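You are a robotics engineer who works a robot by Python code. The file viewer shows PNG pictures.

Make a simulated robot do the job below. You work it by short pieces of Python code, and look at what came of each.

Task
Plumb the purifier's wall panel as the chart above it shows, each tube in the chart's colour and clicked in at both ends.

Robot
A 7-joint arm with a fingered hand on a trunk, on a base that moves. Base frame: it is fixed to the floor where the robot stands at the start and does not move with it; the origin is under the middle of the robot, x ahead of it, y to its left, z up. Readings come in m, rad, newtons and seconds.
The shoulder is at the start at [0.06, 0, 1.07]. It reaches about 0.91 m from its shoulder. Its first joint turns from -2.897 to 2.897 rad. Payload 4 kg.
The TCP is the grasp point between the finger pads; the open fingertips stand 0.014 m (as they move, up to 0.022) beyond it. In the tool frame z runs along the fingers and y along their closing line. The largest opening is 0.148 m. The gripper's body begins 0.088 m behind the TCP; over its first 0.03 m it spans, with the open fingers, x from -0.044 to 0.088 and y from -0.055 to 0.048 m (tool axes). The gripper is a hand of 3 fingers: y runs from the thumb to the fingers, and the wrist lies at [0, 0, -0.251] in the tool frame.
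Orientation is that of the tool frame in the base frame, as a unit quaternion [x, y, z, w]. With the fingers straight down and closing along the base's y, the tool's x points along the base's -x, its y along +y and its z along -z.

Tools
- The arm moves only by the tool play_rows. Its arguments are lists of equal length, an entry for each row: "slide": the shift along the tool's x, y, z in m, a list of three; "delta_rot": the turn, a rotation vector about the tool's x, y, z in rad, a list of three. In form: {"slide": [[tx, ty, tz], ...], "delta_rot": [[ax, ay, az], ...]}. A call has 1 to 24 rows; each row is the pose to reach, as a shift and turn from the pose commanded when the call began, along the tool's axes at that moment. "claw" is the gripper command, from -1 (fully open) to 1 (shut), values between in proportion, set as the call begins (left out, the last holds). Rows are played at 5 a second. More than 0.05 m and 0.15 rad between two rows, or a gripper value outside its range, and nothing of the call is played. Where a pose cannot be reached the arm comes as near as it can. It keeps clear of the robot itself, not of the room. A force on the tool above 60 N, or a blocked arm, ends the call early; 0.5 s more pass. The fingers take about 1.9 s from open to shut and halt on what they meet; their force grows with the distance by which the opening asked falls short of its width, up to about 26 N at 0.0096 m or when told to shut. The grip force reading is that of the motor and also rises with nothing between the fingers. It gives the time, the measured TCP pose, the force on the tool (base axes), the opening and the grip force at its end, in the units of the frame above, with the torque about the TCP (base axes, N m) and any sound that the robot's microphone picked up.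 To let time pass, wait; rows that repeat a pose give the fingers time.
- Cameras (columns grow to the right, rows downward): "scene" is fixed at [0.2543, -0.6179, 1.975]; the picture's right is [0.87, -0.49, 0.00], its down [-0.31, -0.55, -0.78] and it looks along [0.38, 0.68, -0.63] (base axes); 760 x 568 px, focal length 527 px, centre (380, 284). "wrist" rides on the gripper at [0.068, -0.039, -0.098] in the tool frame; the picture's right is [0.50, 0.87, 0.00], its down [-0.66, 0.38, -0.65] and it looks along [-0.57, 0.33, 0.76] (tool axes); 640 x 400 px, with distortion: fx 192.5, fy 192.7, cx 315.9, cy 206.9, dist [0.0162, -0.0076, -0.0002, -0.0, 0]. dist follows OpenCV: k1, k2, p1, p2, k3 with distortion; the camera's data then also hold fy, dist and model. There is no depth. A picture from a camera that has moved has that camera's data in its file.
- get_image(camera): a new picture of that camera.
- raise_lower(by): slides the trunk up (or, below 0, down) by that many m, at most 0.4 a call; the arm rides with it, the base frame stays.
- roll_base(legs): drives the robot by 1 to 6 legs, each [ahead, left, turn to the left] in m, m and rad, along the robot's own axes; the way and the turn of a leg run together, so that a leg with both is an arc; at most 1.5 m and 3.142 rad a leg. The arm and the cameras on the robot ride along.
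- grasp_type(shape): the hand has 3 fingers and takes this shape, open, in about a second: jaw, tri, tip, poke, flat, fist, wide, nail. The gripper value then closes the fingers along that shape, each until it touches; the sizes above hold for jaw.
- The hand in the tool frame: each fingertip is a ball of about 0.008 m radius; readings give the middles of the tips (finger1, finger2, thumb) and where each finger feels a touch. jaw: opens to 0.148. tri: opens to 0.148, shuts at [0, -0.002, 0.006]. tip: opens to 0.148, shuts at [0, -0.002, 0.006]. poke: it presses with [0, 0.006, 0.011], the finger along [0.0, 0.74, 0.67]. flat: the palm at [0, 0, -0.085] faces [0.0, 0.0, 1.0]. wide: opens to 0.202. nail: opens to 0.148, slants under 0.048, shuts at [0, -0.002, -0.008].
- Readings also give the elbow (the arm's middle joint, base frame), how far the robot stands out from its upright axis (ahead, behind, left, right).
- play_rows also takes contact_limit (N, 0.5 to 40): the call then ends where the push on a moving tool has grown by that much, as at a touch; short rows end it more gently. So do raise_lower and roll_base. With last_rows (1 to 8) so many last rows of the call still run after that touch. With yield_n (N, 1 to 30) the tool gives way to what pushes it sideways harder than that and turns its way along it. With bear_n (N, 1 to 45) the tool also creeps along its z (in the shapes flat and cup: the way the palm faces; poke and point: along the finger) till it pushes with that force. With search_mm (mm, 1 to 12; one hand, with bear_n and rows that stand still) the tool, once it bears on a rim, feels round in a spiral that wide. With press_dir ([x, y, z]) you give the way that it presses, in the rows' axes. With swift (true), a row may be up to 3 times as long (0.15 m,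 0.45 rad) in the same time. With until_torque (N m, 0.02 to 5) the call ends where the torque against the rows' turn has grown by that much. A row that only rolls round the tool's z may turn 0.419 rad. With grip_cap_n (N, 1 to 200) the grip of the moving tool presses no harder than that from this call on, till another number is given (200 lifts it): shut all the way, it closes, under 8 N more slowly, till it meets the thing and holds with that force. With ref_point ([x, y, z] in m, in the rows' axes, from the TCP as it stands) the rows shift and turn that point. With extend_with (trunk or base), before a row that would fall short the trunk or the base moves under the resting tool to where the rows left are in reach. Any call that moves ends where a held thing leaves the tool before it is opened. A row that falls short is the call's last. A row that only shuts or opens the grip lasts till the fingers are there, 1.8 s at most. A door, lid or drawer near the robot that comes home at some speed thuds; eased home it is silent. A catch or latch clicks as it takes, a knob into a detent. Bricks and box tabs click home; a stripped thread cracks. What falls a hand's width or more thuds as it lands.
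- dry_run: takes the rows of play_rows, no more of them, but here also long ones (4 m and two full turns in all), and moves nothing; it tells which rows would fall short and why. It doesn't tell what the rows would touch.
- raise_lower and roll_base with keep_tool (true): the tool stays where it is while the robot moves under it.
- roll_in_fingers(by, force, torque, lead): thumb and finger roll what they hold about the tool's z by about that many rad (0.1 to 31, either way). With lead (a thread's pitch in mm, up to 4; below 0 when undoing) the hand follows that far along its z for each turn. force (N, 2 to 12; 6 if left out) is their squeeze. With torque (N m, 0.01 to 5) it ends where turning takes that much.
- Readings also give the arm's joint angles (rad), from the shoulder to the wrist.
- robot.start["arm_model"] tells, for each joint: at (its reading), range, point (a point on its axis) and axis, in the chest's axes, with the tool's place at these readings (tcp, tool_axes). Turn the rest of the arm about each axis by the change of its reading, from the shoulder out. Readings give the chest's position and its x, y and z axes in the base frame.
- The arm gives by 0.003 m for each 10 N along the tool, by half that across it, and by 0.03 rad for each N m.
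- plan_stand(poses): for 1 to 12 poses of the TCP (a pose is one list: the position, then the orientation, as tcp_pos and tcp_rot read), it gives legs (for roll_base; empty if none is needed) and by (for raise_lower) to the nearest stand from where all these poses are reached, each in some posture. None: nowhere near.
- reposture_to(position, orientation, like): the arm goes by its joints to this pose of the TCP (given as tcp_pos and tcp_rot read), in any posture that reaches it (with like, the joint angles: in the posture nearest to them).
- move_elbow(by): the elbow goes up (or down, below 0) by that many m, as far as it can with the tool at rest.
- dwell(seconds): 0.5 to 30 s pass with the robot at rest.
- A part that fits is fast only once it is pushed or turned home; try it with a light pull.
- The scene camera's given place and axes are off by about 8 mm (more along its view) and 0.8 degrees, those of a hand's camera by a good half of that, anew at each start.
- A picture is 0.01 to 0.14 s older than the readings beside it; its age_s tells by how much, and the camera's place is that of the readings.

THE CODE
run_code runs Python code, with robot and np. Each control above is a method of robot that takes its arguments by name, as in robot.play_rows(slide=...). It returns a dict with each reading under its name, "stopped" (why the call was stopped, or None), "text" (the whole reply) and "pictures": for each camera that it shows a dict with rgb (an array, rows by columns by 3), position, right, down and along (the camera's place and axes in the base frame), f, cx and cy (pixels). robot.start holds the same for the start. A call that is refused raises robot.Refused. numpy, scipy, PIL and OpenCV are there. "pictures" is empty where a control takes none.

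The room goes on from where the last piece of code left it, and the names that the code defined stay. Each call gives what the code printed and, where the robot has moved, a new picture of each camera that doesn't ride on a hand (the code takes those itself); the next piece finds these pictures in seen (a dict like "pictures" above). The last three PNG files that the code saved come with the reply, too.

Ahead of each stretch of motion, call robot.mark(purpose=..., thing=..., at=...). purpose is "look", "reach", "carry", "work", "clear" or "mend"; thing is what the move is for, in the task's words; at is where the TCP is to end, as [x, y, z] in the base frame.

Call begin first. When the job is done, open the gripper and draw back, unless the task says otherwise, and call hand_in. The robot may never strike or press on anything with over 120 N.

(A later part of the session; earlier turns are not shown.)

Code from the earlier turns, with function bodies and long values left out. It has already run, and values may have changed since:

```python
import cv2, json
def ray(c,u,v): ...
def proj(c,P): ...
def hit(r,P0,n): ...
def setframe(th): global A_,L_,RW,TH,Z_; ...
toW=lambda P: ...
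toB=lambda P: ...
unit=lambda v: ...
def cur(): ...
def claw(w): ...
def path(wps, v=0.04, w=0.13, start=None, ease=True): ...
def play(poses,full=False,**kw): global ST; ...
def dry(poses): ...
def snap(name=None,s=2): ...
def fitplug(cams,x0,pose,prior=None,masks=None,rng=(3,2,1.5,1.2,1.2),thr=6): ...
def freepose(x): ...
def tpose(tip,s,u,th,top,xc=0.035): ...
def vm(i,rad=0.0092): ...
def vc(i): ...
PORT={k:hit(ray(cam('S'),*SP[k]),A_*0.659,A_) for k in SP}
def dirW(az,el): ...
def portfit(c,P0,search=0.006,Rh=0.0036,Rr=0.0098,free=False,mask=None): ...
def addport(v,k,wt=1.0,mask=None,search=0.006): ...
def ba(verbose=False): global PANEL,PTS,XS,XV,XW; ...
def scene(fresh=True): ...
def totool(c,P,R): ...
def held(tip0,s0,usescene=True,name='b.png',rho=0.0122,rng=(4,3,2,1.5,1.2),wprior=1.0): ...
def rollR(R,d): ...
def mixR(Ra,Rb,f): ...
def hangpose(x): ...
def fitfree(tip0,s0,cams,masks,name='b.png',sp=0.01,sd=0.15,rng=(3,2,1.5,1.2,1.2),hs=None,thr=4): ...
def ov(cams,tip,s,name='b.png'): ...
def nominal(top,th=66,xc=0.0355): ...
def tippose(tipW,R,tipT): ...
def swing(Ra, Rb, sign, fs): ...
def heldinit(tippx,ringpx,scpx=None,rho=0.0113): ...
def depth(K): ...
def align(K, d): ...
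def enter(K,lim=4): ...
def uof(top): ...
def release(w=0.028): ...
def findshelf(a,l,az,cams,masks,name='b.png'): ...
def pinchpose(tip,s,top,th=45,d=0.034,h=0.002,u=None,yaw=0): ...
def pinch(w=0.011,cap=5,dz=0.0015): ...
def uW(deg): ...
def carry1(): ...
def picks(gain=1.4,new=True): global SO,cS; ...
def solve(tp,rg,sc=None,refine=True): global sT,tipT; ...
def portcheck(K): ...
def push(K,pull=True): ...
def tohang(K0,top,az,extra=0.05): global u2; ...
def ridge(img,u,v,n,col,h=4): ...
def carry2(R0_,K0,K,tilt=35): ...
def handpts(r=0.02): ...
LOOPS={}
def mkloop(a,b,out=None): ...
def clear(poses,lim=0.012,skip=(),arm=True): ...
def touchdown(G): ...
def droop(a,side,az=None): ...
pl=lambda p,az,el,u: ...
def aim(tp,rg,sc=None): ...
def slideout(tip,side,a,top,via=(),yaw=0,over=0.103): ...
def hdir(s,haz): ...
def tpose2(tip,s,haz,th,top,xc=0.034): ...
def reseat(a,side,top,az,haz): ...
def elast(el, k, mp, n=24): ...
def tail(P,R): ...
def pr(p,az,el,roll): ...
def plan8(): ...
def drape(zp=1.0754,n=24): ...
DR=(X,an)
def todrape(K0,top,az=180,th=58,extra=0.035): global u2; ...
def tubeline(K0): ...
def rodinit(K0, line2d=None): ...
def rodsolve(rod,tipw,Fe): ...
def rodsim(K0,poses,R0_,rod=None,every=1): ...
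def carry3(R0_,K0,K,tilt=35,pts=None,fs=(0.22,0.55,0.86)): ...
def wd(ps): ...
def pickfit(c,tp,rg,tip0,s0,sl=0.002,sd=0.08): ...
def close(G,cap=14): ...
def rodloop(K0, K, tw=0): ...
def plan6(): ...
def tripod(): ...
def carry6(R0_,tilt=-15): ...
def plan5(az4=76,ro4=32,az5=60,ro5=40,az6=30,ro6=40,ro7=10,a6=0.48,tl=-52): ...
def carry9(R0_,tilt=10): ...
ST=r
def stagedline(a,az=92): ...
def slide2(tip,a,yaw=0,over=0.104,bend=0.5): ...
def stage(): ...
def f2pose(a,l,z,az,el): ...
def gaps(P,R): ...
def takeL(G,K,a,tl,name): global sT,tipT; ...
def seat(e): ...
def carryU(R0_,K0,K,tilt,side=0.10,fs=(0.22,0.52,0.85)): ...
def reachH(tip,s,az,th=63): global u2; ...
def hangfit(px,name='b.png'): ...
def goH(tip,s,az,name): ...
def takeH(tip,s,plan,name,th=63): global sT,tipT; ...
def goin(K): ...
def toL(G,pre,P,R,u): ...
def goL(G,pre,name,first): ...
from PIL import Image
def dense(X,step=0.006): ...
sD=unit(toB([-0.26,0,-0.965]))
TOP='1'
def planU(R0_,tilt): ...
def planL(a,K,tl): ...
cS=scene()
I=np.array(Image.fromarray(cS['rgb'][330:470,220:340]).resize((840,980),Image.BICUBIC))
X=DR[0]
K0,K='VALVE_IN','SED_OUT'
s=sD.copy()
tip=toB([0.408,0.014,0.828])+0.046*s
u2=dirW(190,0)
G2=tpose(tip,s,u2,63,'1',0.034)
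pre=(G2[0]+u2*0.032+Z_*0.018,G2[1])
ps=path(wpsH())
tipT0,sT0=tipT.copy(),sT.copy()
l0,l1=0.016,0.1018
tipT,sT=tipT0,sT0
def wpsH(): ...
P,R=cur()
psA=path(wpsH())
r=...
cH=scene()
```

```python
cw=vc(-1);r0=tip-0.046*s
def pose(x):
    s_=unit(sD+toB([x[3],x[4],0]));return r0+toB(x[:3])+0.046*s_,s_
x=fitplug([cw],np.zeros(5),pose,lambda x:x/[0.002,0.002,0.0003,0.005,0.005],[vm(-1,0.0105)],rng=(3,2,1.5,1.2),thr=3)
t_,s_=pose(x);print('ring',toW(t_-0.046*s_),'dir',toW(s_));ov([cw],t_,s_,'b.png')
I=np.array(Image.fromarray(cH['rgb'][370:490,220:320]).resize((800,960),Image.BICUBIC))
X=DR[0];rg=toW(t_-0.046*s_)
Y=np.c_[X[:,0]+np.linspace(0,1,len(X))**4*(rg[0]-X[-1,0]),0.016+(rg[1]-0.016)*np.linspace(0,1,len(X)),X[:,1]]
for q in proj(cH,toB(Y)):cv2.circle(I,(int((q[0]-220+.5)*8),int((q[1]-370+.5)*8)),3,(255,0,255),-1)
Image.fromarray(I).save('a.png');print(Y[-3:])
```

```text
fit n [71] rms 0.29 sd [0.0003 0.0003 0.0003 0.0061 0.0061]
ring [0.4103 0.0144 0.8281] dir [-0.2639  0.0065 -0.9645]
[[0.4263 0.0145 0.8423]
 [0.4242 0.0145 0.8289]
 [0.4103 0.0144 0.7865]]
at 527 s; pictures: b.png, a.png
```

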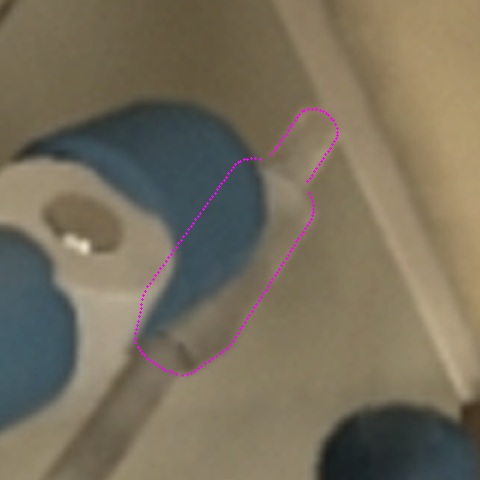

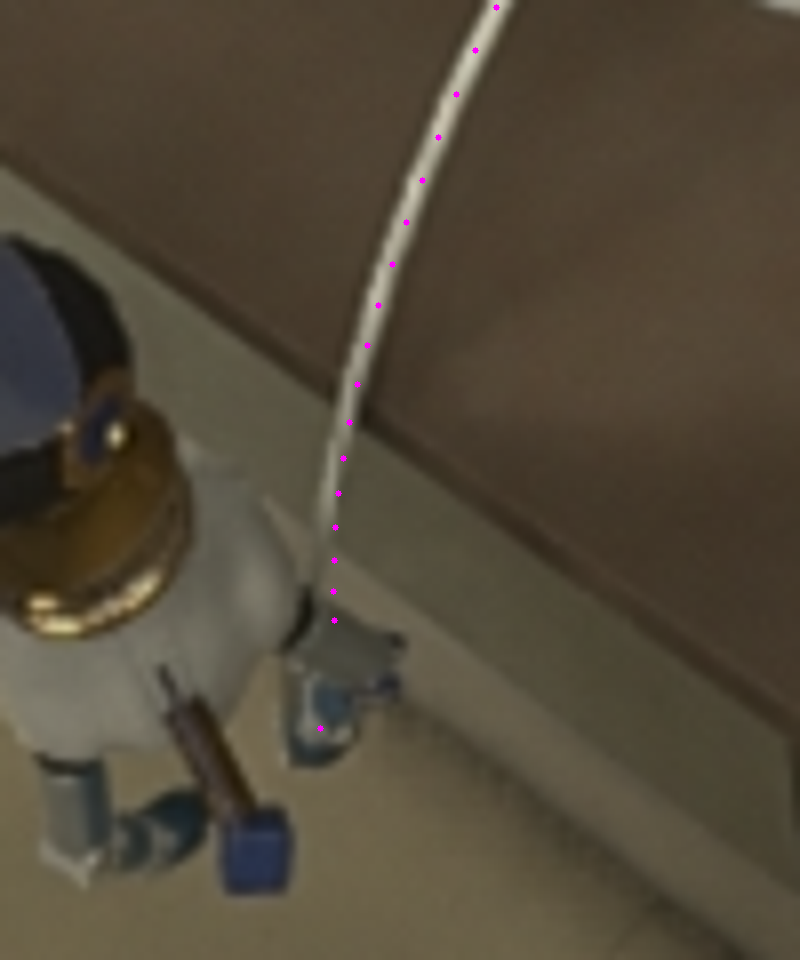

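```python
tip,s=t_,s_
robot.mark(purpose='reach',thing='last white tube collar',at=tpose(tip,s,u2,63,'1',0.034)[0].tolist())
takeH(tip,s,lambda R_:carry3(R_,K0,K,33,pts=([0.403,l0+0.09,0.895],[0.51,l1+0.05,1.035],[0.605,l1+0.022,1.075]),fs=(0.25,0.57,0.86)),'SEDIMENT OUT')
```

```text
all clear
t 528.6 stopped None | W [0.408  0.0141 0.8236] F(W) [-0.2 -0.   0.5] M [-0.03  0.03  0.  ] w 0.0327 gf 0.1 q [-0.101, 0.525, 0.34, 2.21, -0.304, 0.248, -1.998]
    joints allow a turn about the tool's z of : [6.283, -1.745]
fit n [117] rms 0.26 sd [0.0001 0.0004 0.0005 0.0047 0.0134]
tip W [0.3985 0.0143 0.7825] dir W [-0.2647  0.0263 -0.964 ]
corr [-0.0017 -0.0013 -0.0025] [-0.001  -0.0001 -0.0013]
t 530.2 stopped None | W [0.4079 0.0128 0.8219] F(W) [ 0.1 -0.2 -0.1] M [-0.02 -0.03  0.01] w 0.0096 gf 12.6 q [-0.101, 0.529, 0.339, 2.21, -0.305, 0.244, -2.0]
    mean force : [0.15, 0.07, -0.21]
    touch : [[0.0051, 0.0038, 0.0079], [-0.006, 0.0043, 0.0056], [-0.0012, -0.0078, 0.0038]]
    joints allow a turn about the tool's z of : [6.283, -1.745]
tips [[0.0089, 0.0044, 0.005], [-0.009, 0.0052, 0.0047], [0.0001, -0.0118, 0.0049]]
sides [0.0179 0.0193 0.0184]
base 0.0193 height 0.0154 ratio 0.80
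True
turn [-44. -79. 135.]
wrist-shoulder min 0.295 max 0.398
  all clear
23 rows; dry: every row is in reach
fingertips at the last pose, as now bent (base frame): [[0.517, 0.336, 1.085], [0.519, 0.32, 1.077], [0.513, 0.335, 1.066]]
t 535.2 stopped None | W [0.5991 0.1033 1.078 ] F(W) [ 0.7  0.2 -0.2] M [-0.01 -0.02 -0.02] w 0.0095 gf 12.7 q [0.227, 1.044, 1.433, 2.082, 0.609, -1.424, -0.78]
    touch : [[0.0034, 0.003, 0.0061], [-0.0082, 0.0032, 0.0049], [-0.001, -0.007, 0.0044]]
    joints allow a turn about the tool's z of : [4.712, -2.793]
base 0.0189 height 0.0151 ratio 0.80
at 535 s; pictures: scene, b.png, a.png, p.png
```

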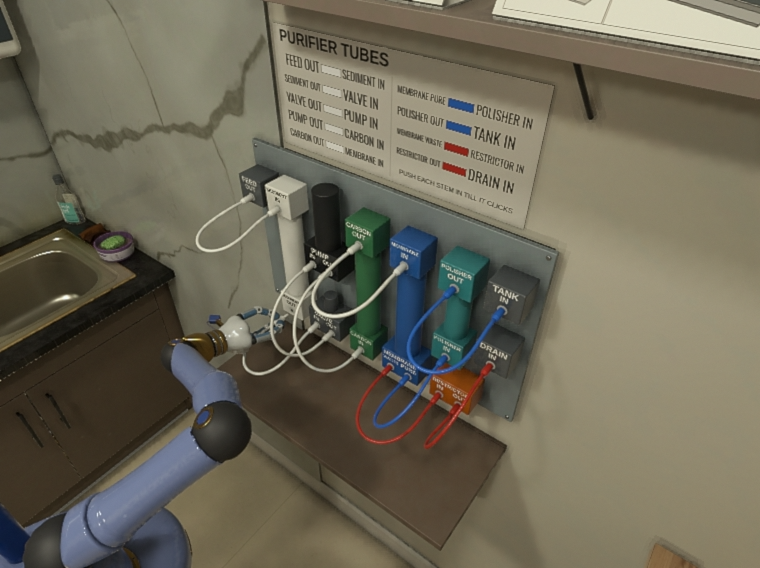

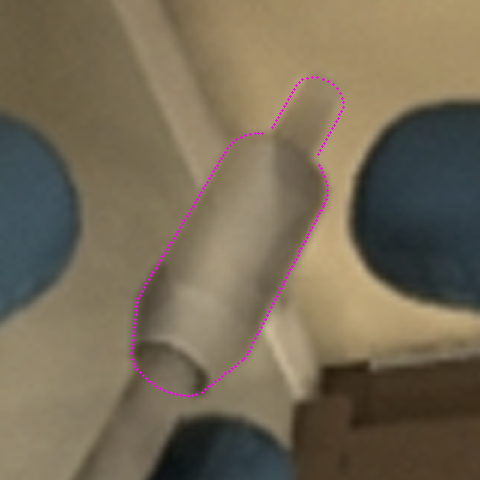

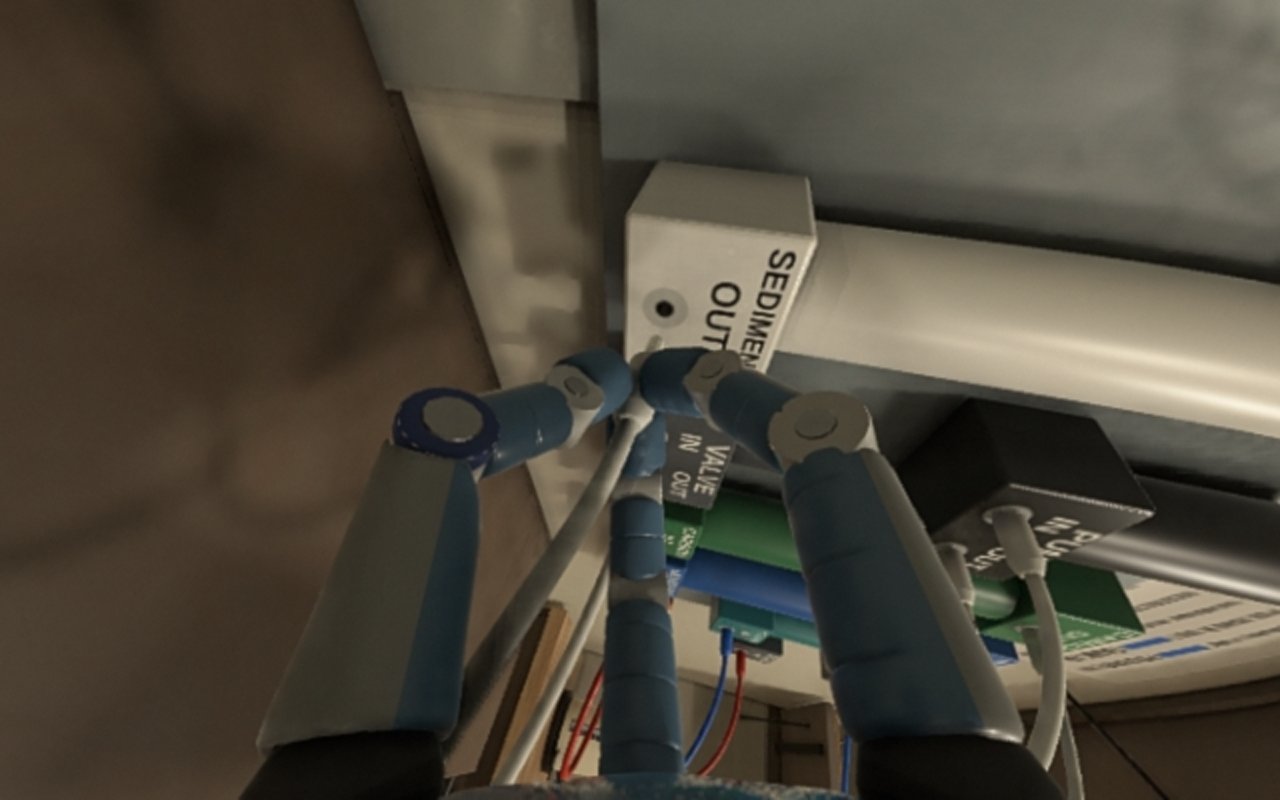

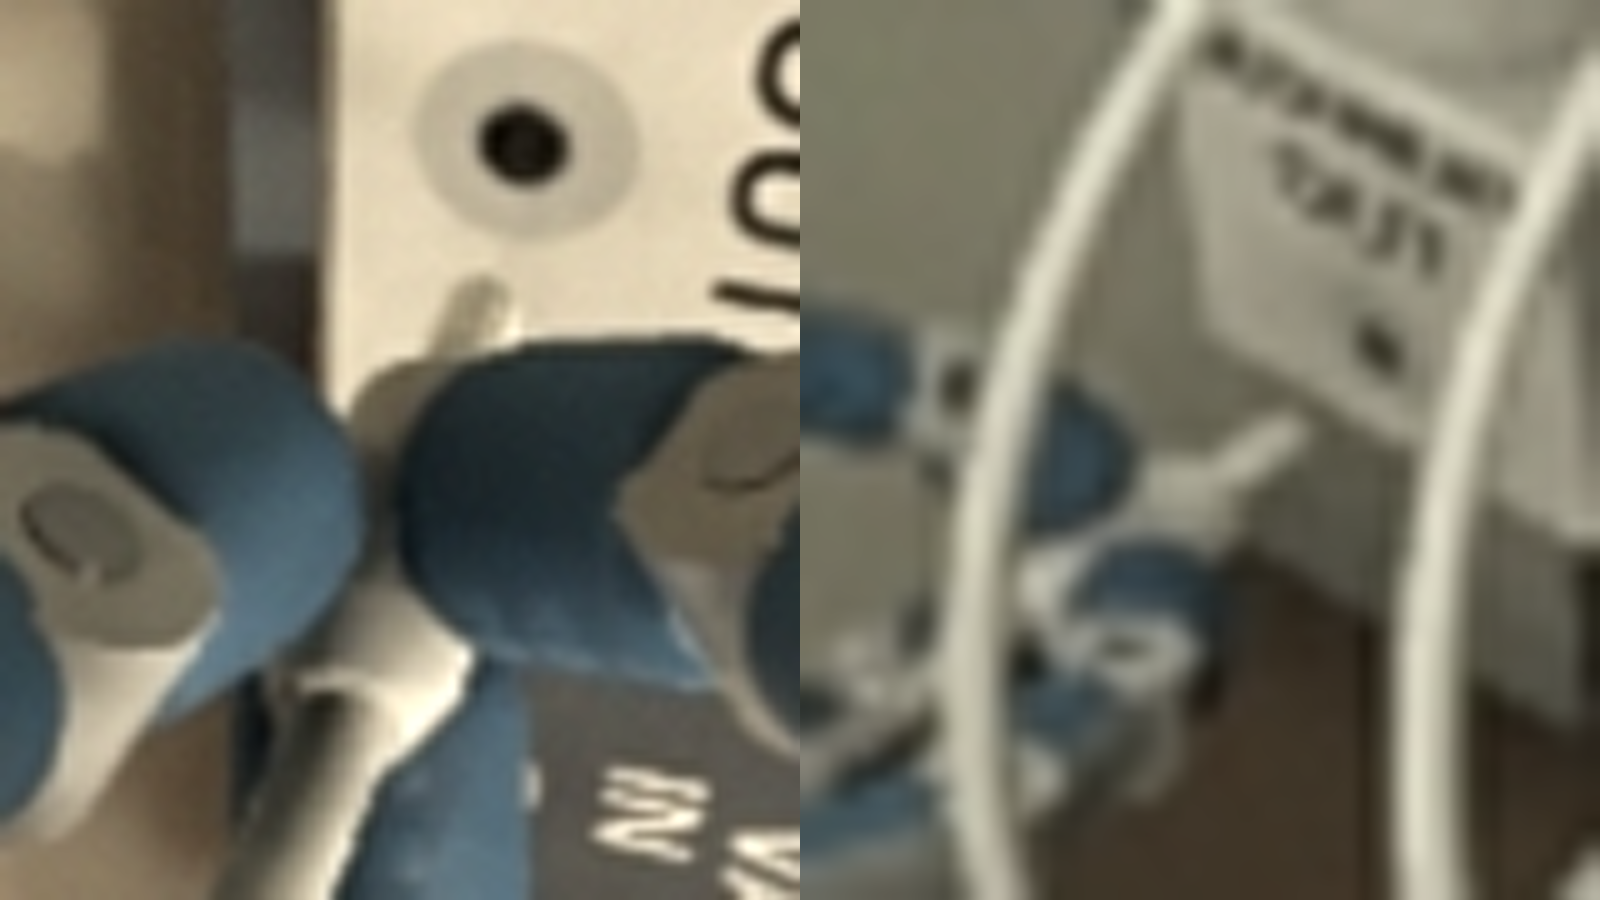

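```python
solve((484,310),(338,725),(1290,424)); e=portcheck(K)
print(e)
```

```text
[-0.9 -0.4  1.3 -0.9 -0.1 -0.2 -1.2 -0.8 -0.5  1.3]
init [0.005  0.0057 0.0383] [0.1754 0.1847 0.967 ]
fit n [60] rms 0.45 sd [0.0002 0.0001 0.0003 0.007  0.0031]
tipT [0.0052 0.0057 0.0374] sT [0.1753 0.1755 0.9688] theta 75.6 d [0.0094 0.0103 0.0115] ax [-0.0315 -0.0345 -0.0355]
  tip W [0.6371 0.0995 1.0767] dir W [ 0.9969 -0.0782  0.0086]
off [-0.0187 -0.0025  0.0012] dir [ 0.9967 -0.0801  0.0128]
port seen off map [ 0.     -0.0006  0.0004] 0.01
[ 0.     -0.0006  0.0004]
at 535 s; pictures: c.png, b.png
```

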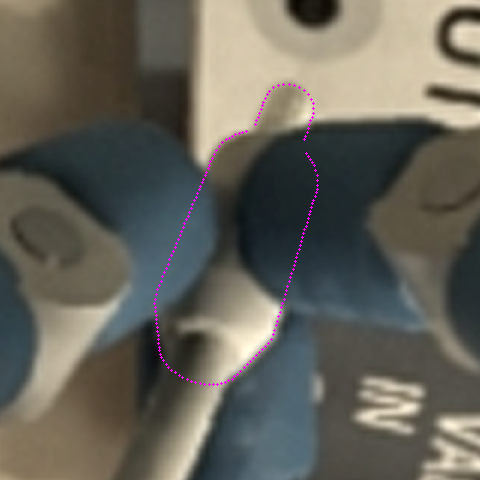

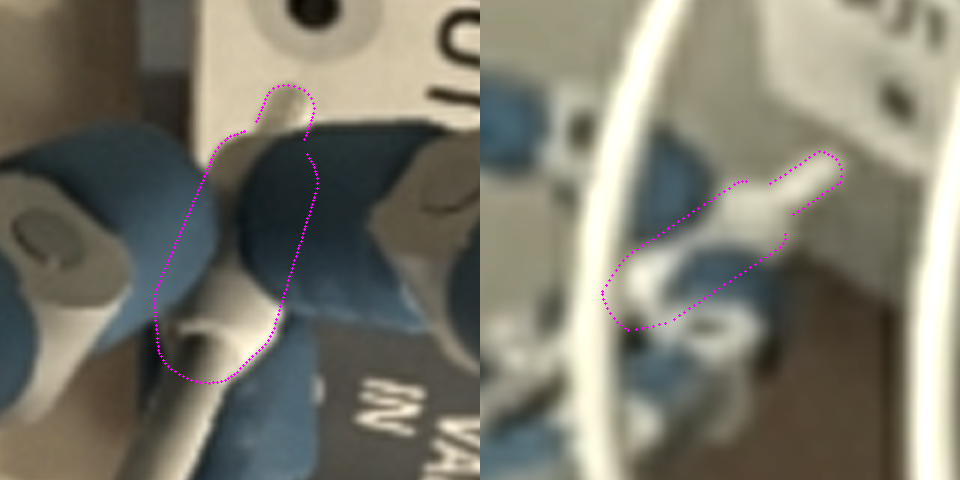

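```python
sn=seat(e);print(sn)
```

```text
t 536.9 stopped None | W [0.621 0.102 1.077] F(W) [-3.3  0.6  0.4] M [0.   0.   0.02] w 0.0095 gf 13.1 q [0.271, 1.054, 1.424, 2.039, 0.569, -1.269, -0.826]
    touch : [[0.0037, 0.0029, 0.0065], [-0.008, 0.0023, 0.0056], [-0.001, -0.0072, 0.0037]]
    joints allow a turn about the tool's z of : [4.712, -6.109]
depth [ 0.0034 -0.0004 -0.0003]
t 538.6 stopped None | W [0.6343 0.1038 1.0778] F(W) [-19.7   1.2   0.5] M [-0.03  0.02 -0.01] w 0.0109 gf 13.4 q [0.248, 1.075, 1.412, 1.983, 0.564, -1.241, -0.852]
    touch : [[0.0048, 0.0031, 0.0075], [-0.0084, 0.0014, 0.0039], [-0.0012, -0.0069, 0.0046]]
    joints allow a turn about the tool's z of : [4.887, -6.109]
    heard : snap
depth [0.0167 0.0015 0.0005]
SNAP
t 539.6 stopped None | W [0.6316 0.1028 1.0771] F(W) [11.4  3.4  1.5] M [ 0.02 -0.08  0.07] w 0.0096 gf 13.0 q [0.26, 1.063, 1.415, 2.011, 0.56, -1.255, -0.833]
    touch : [[0.0048, 0.004, 0.0082], [-0.0074, 0.0046, 0.005], [-0.0006, -0.0068, 0.0039]]
    joints allow a turn about the tool's z of : [4.712, -6.109]
pull depth [ 0.014   0.0004 -0.0001]
True
at 540 s; pictures: scene, a.png
```

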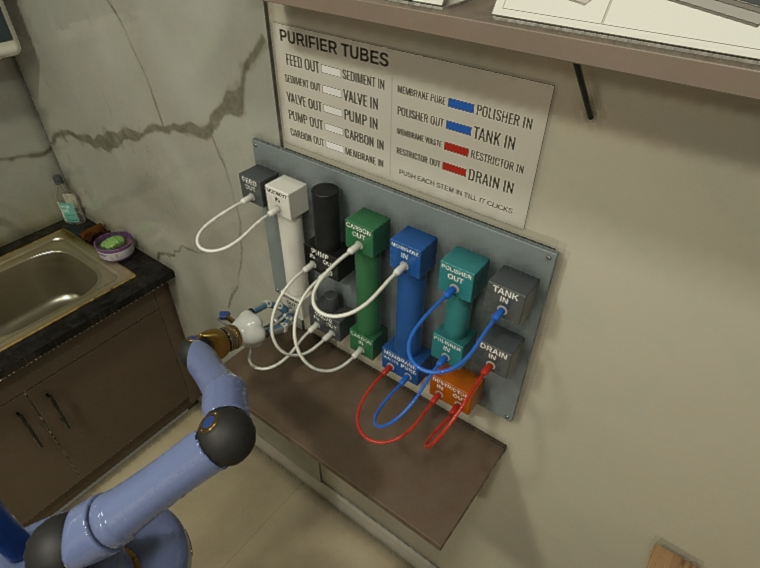

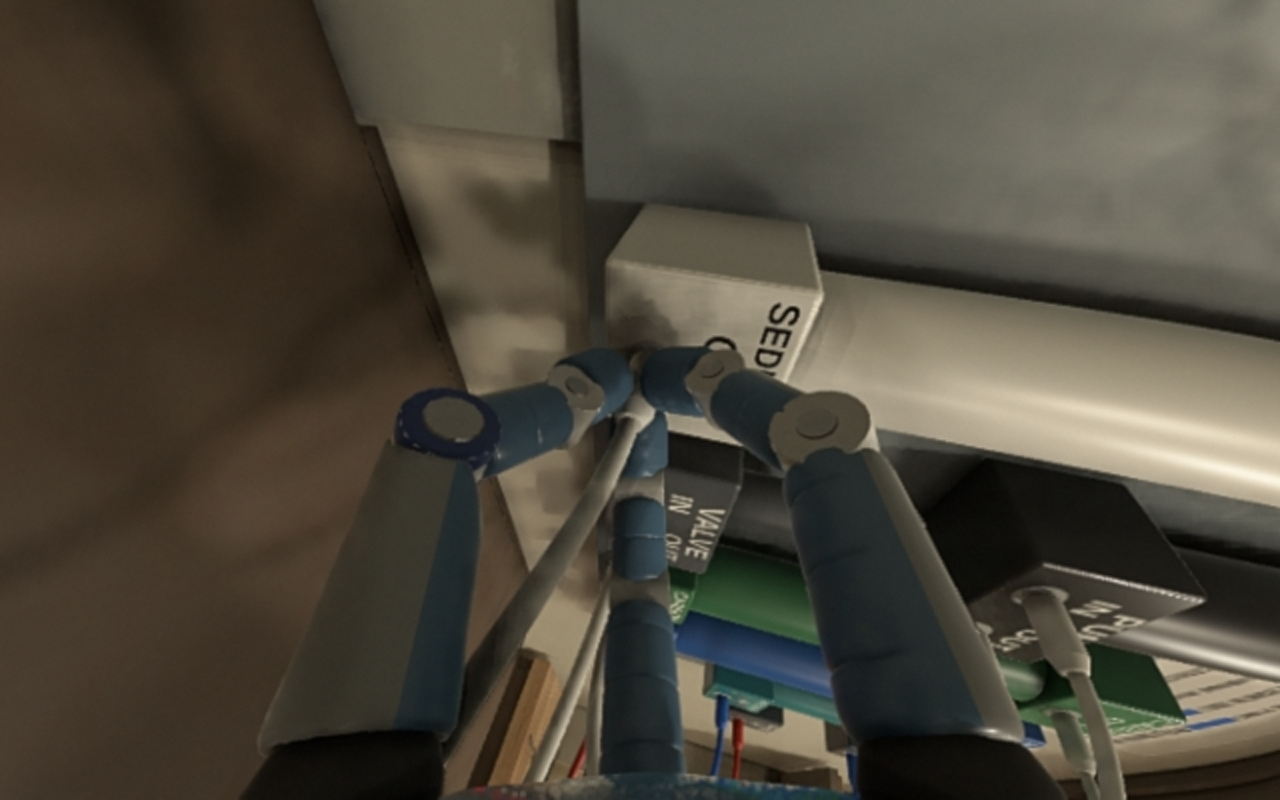

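```python
LOOPS['VALVE_IN']=rodloop('VALVE_IN','SED_OUT',30)
P,R=cur();u=uof(TOP)
wps=[(P+u*0.036-A_*0.028,R),(toB([0.53,0.165,1.15]),R),(toB([0.42,0.215,1.185]),R)]
ps=path(wps);clear(ps,lim=0.02);wd(ps);rr=dry(ps)
if 'every row' in rr['text']:
    robot.mark(purpose='clear',thing='white tube in SEDIMENT OUT',at=wps[-1][0].tolist())
    r=play([(P-A_*0.001*i,R) for i in(0,1,2)],claw=claw(0.027));print(ST['fingertips'])
    ps=path(wps);r=play(ps[:3])
    if not r['stopped']:r=play(ps[3:],claw=claw(0.10))
    snap('a.png');cS=scene()
    Image.fromarray(cS['rgb'][140:470,180:570]).resize((1560,1320),Image.BICUBIC).save('b.png')
    Image.fromarray(cS['rgb'][10:240,260:570]).resize((1240,920),Image.BICUBIC).save('c.png')
```

```text
near SED_IN [(0, 'f', 0.017)]
  near loop VALVE_IN [(0, 'f', 0.007)]
wrist-shoulder min 0.346 max 0.410
8 rows; dry: every row is in reach
fingertips at the last pose, as now bent (base frame): [[0.303, 0.368, 1.193], [0.306, 0.35, 1.185], [0.299, 0.365, 1.175]]
t 542.7 stopped None | W [0.6248 0.1017 1.0775] F(W) [-0.5 -0.3 -0.4] M [ 0.03 -0.01 -0.03] w 0.0284 gf 0.0 q [0.267, 1.051, 1.419, 2.028, 0.572, -1.258, -0.831]
    joints allow a turn about the tool's z of : [4.712, -6.109]
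[[0.0179, 0.0109, 0.0061], [-0.0175, 0.0099, 0.0051], [0.0001, -0.0225, 0.0056]]
t 543.8 stopped None | W [0.5665 0.1471 1.1336] F(W) [-0.1 -0.5  0.1] M [ 0.03 -0.03 -0.03] w 0.0285 gf 0.1 q [0.225, 0.929, 1.574, 2.114, 0.768, -1.412, -0.829]
    joints allow a turn about the tool's z of : [4.887, -2.618]
t 545.2 stopped None | W [0.4194 0.214  1.1853] F(W) [-0.1  0.4 -0.9] M [ 0.   -0.02 -0.02] w 0.0972 gf 0.0 q [0.105, 0.71, 1.843, 2.269, 1.134, -1.702, -0.705]
    joints allow a turn about the tool's z of : [3.84, -2.443]
at 545 s; pictures: scene, a.png, b.png, c.png
```

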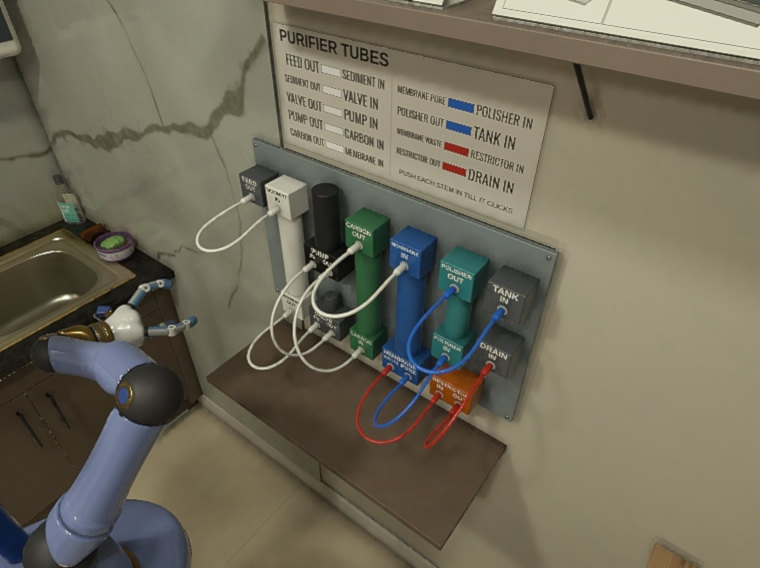

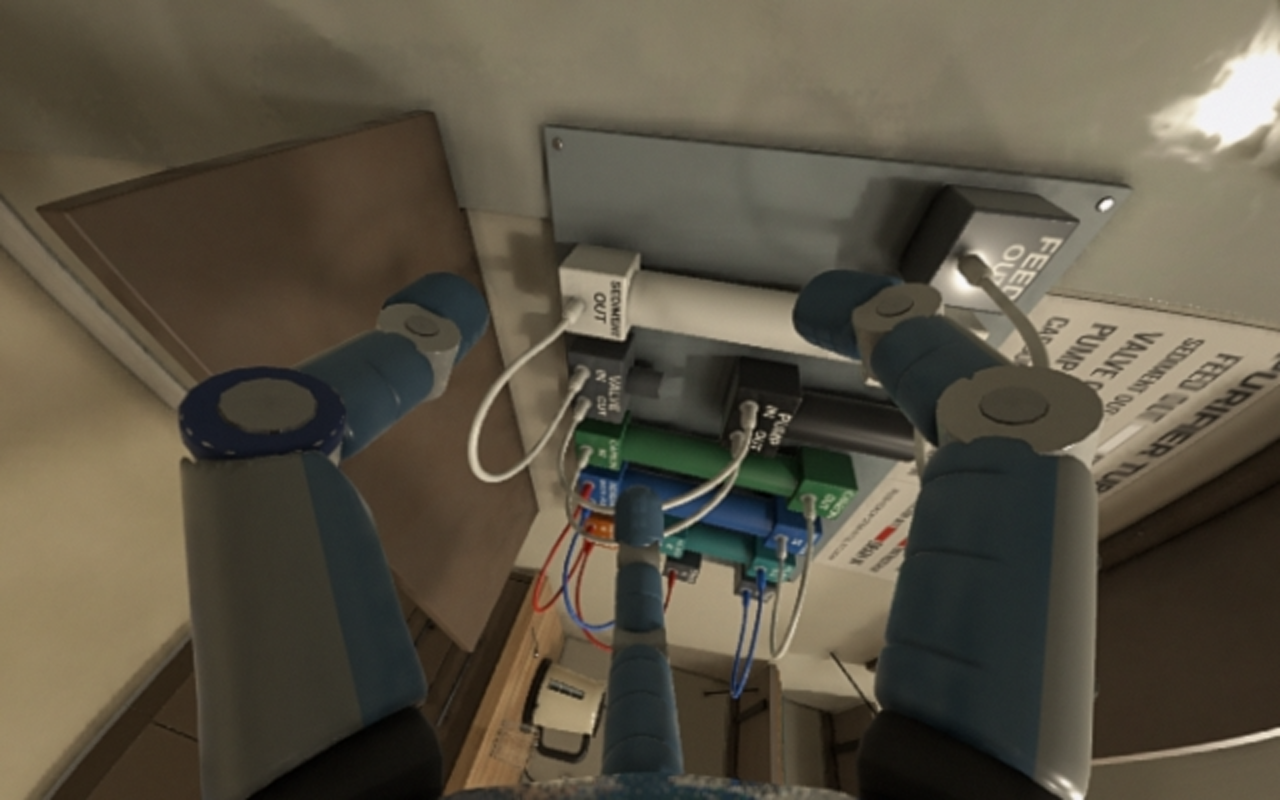

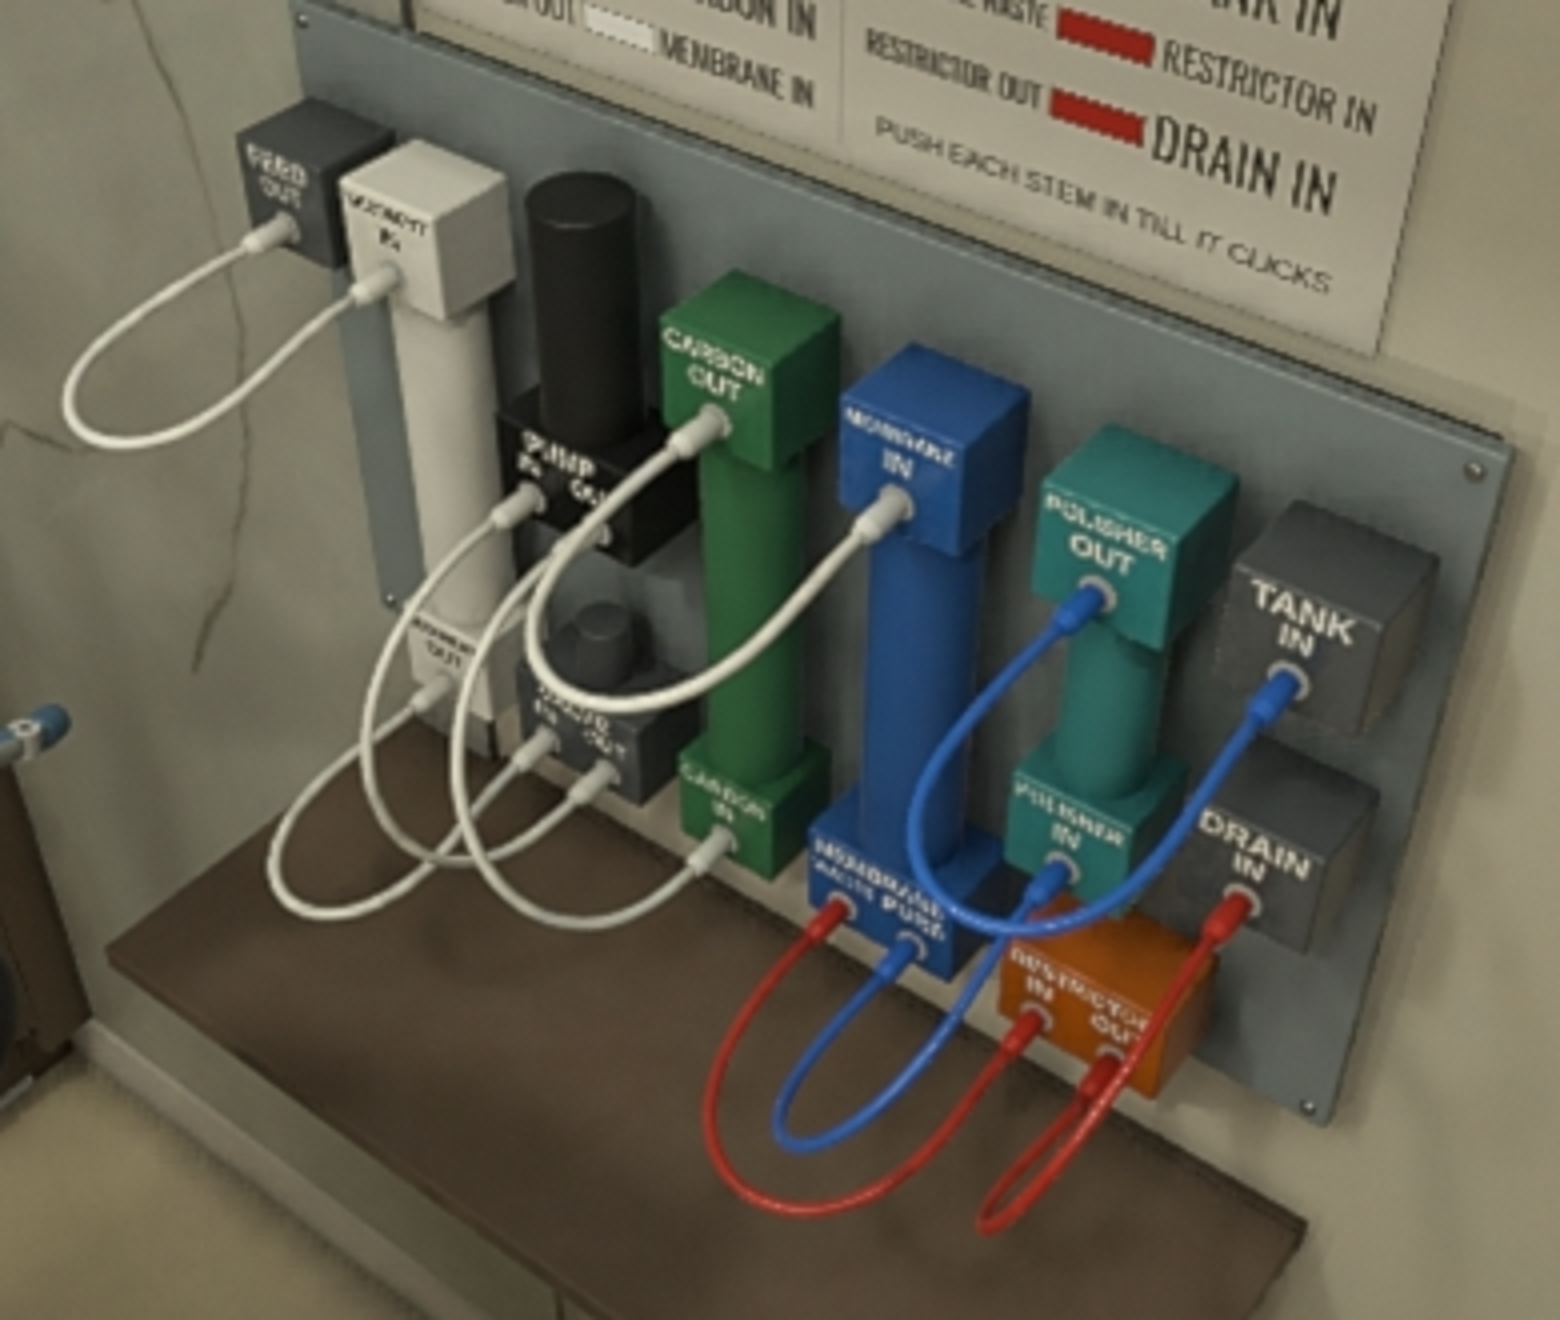

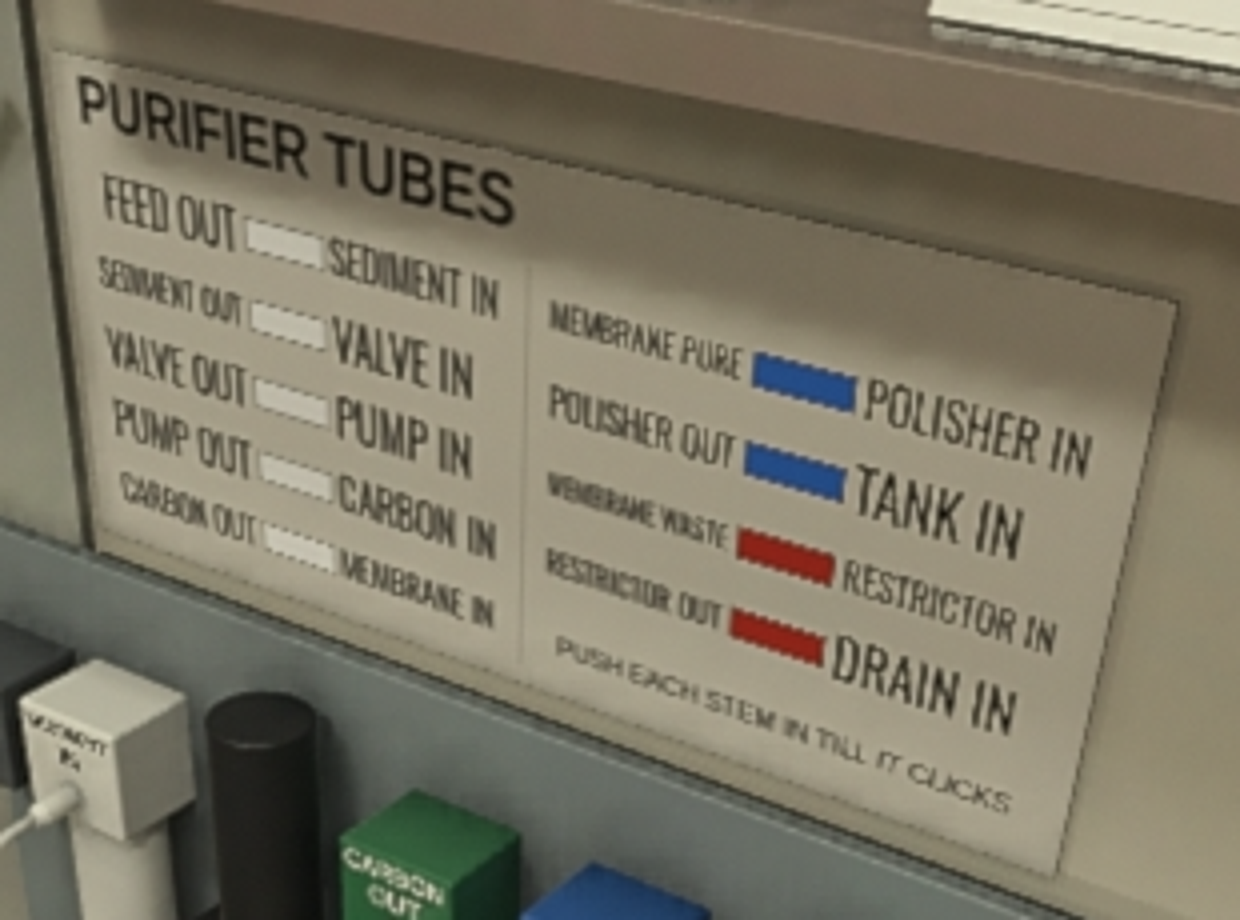

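Request:
hand_in()

```text
Handed in.
```

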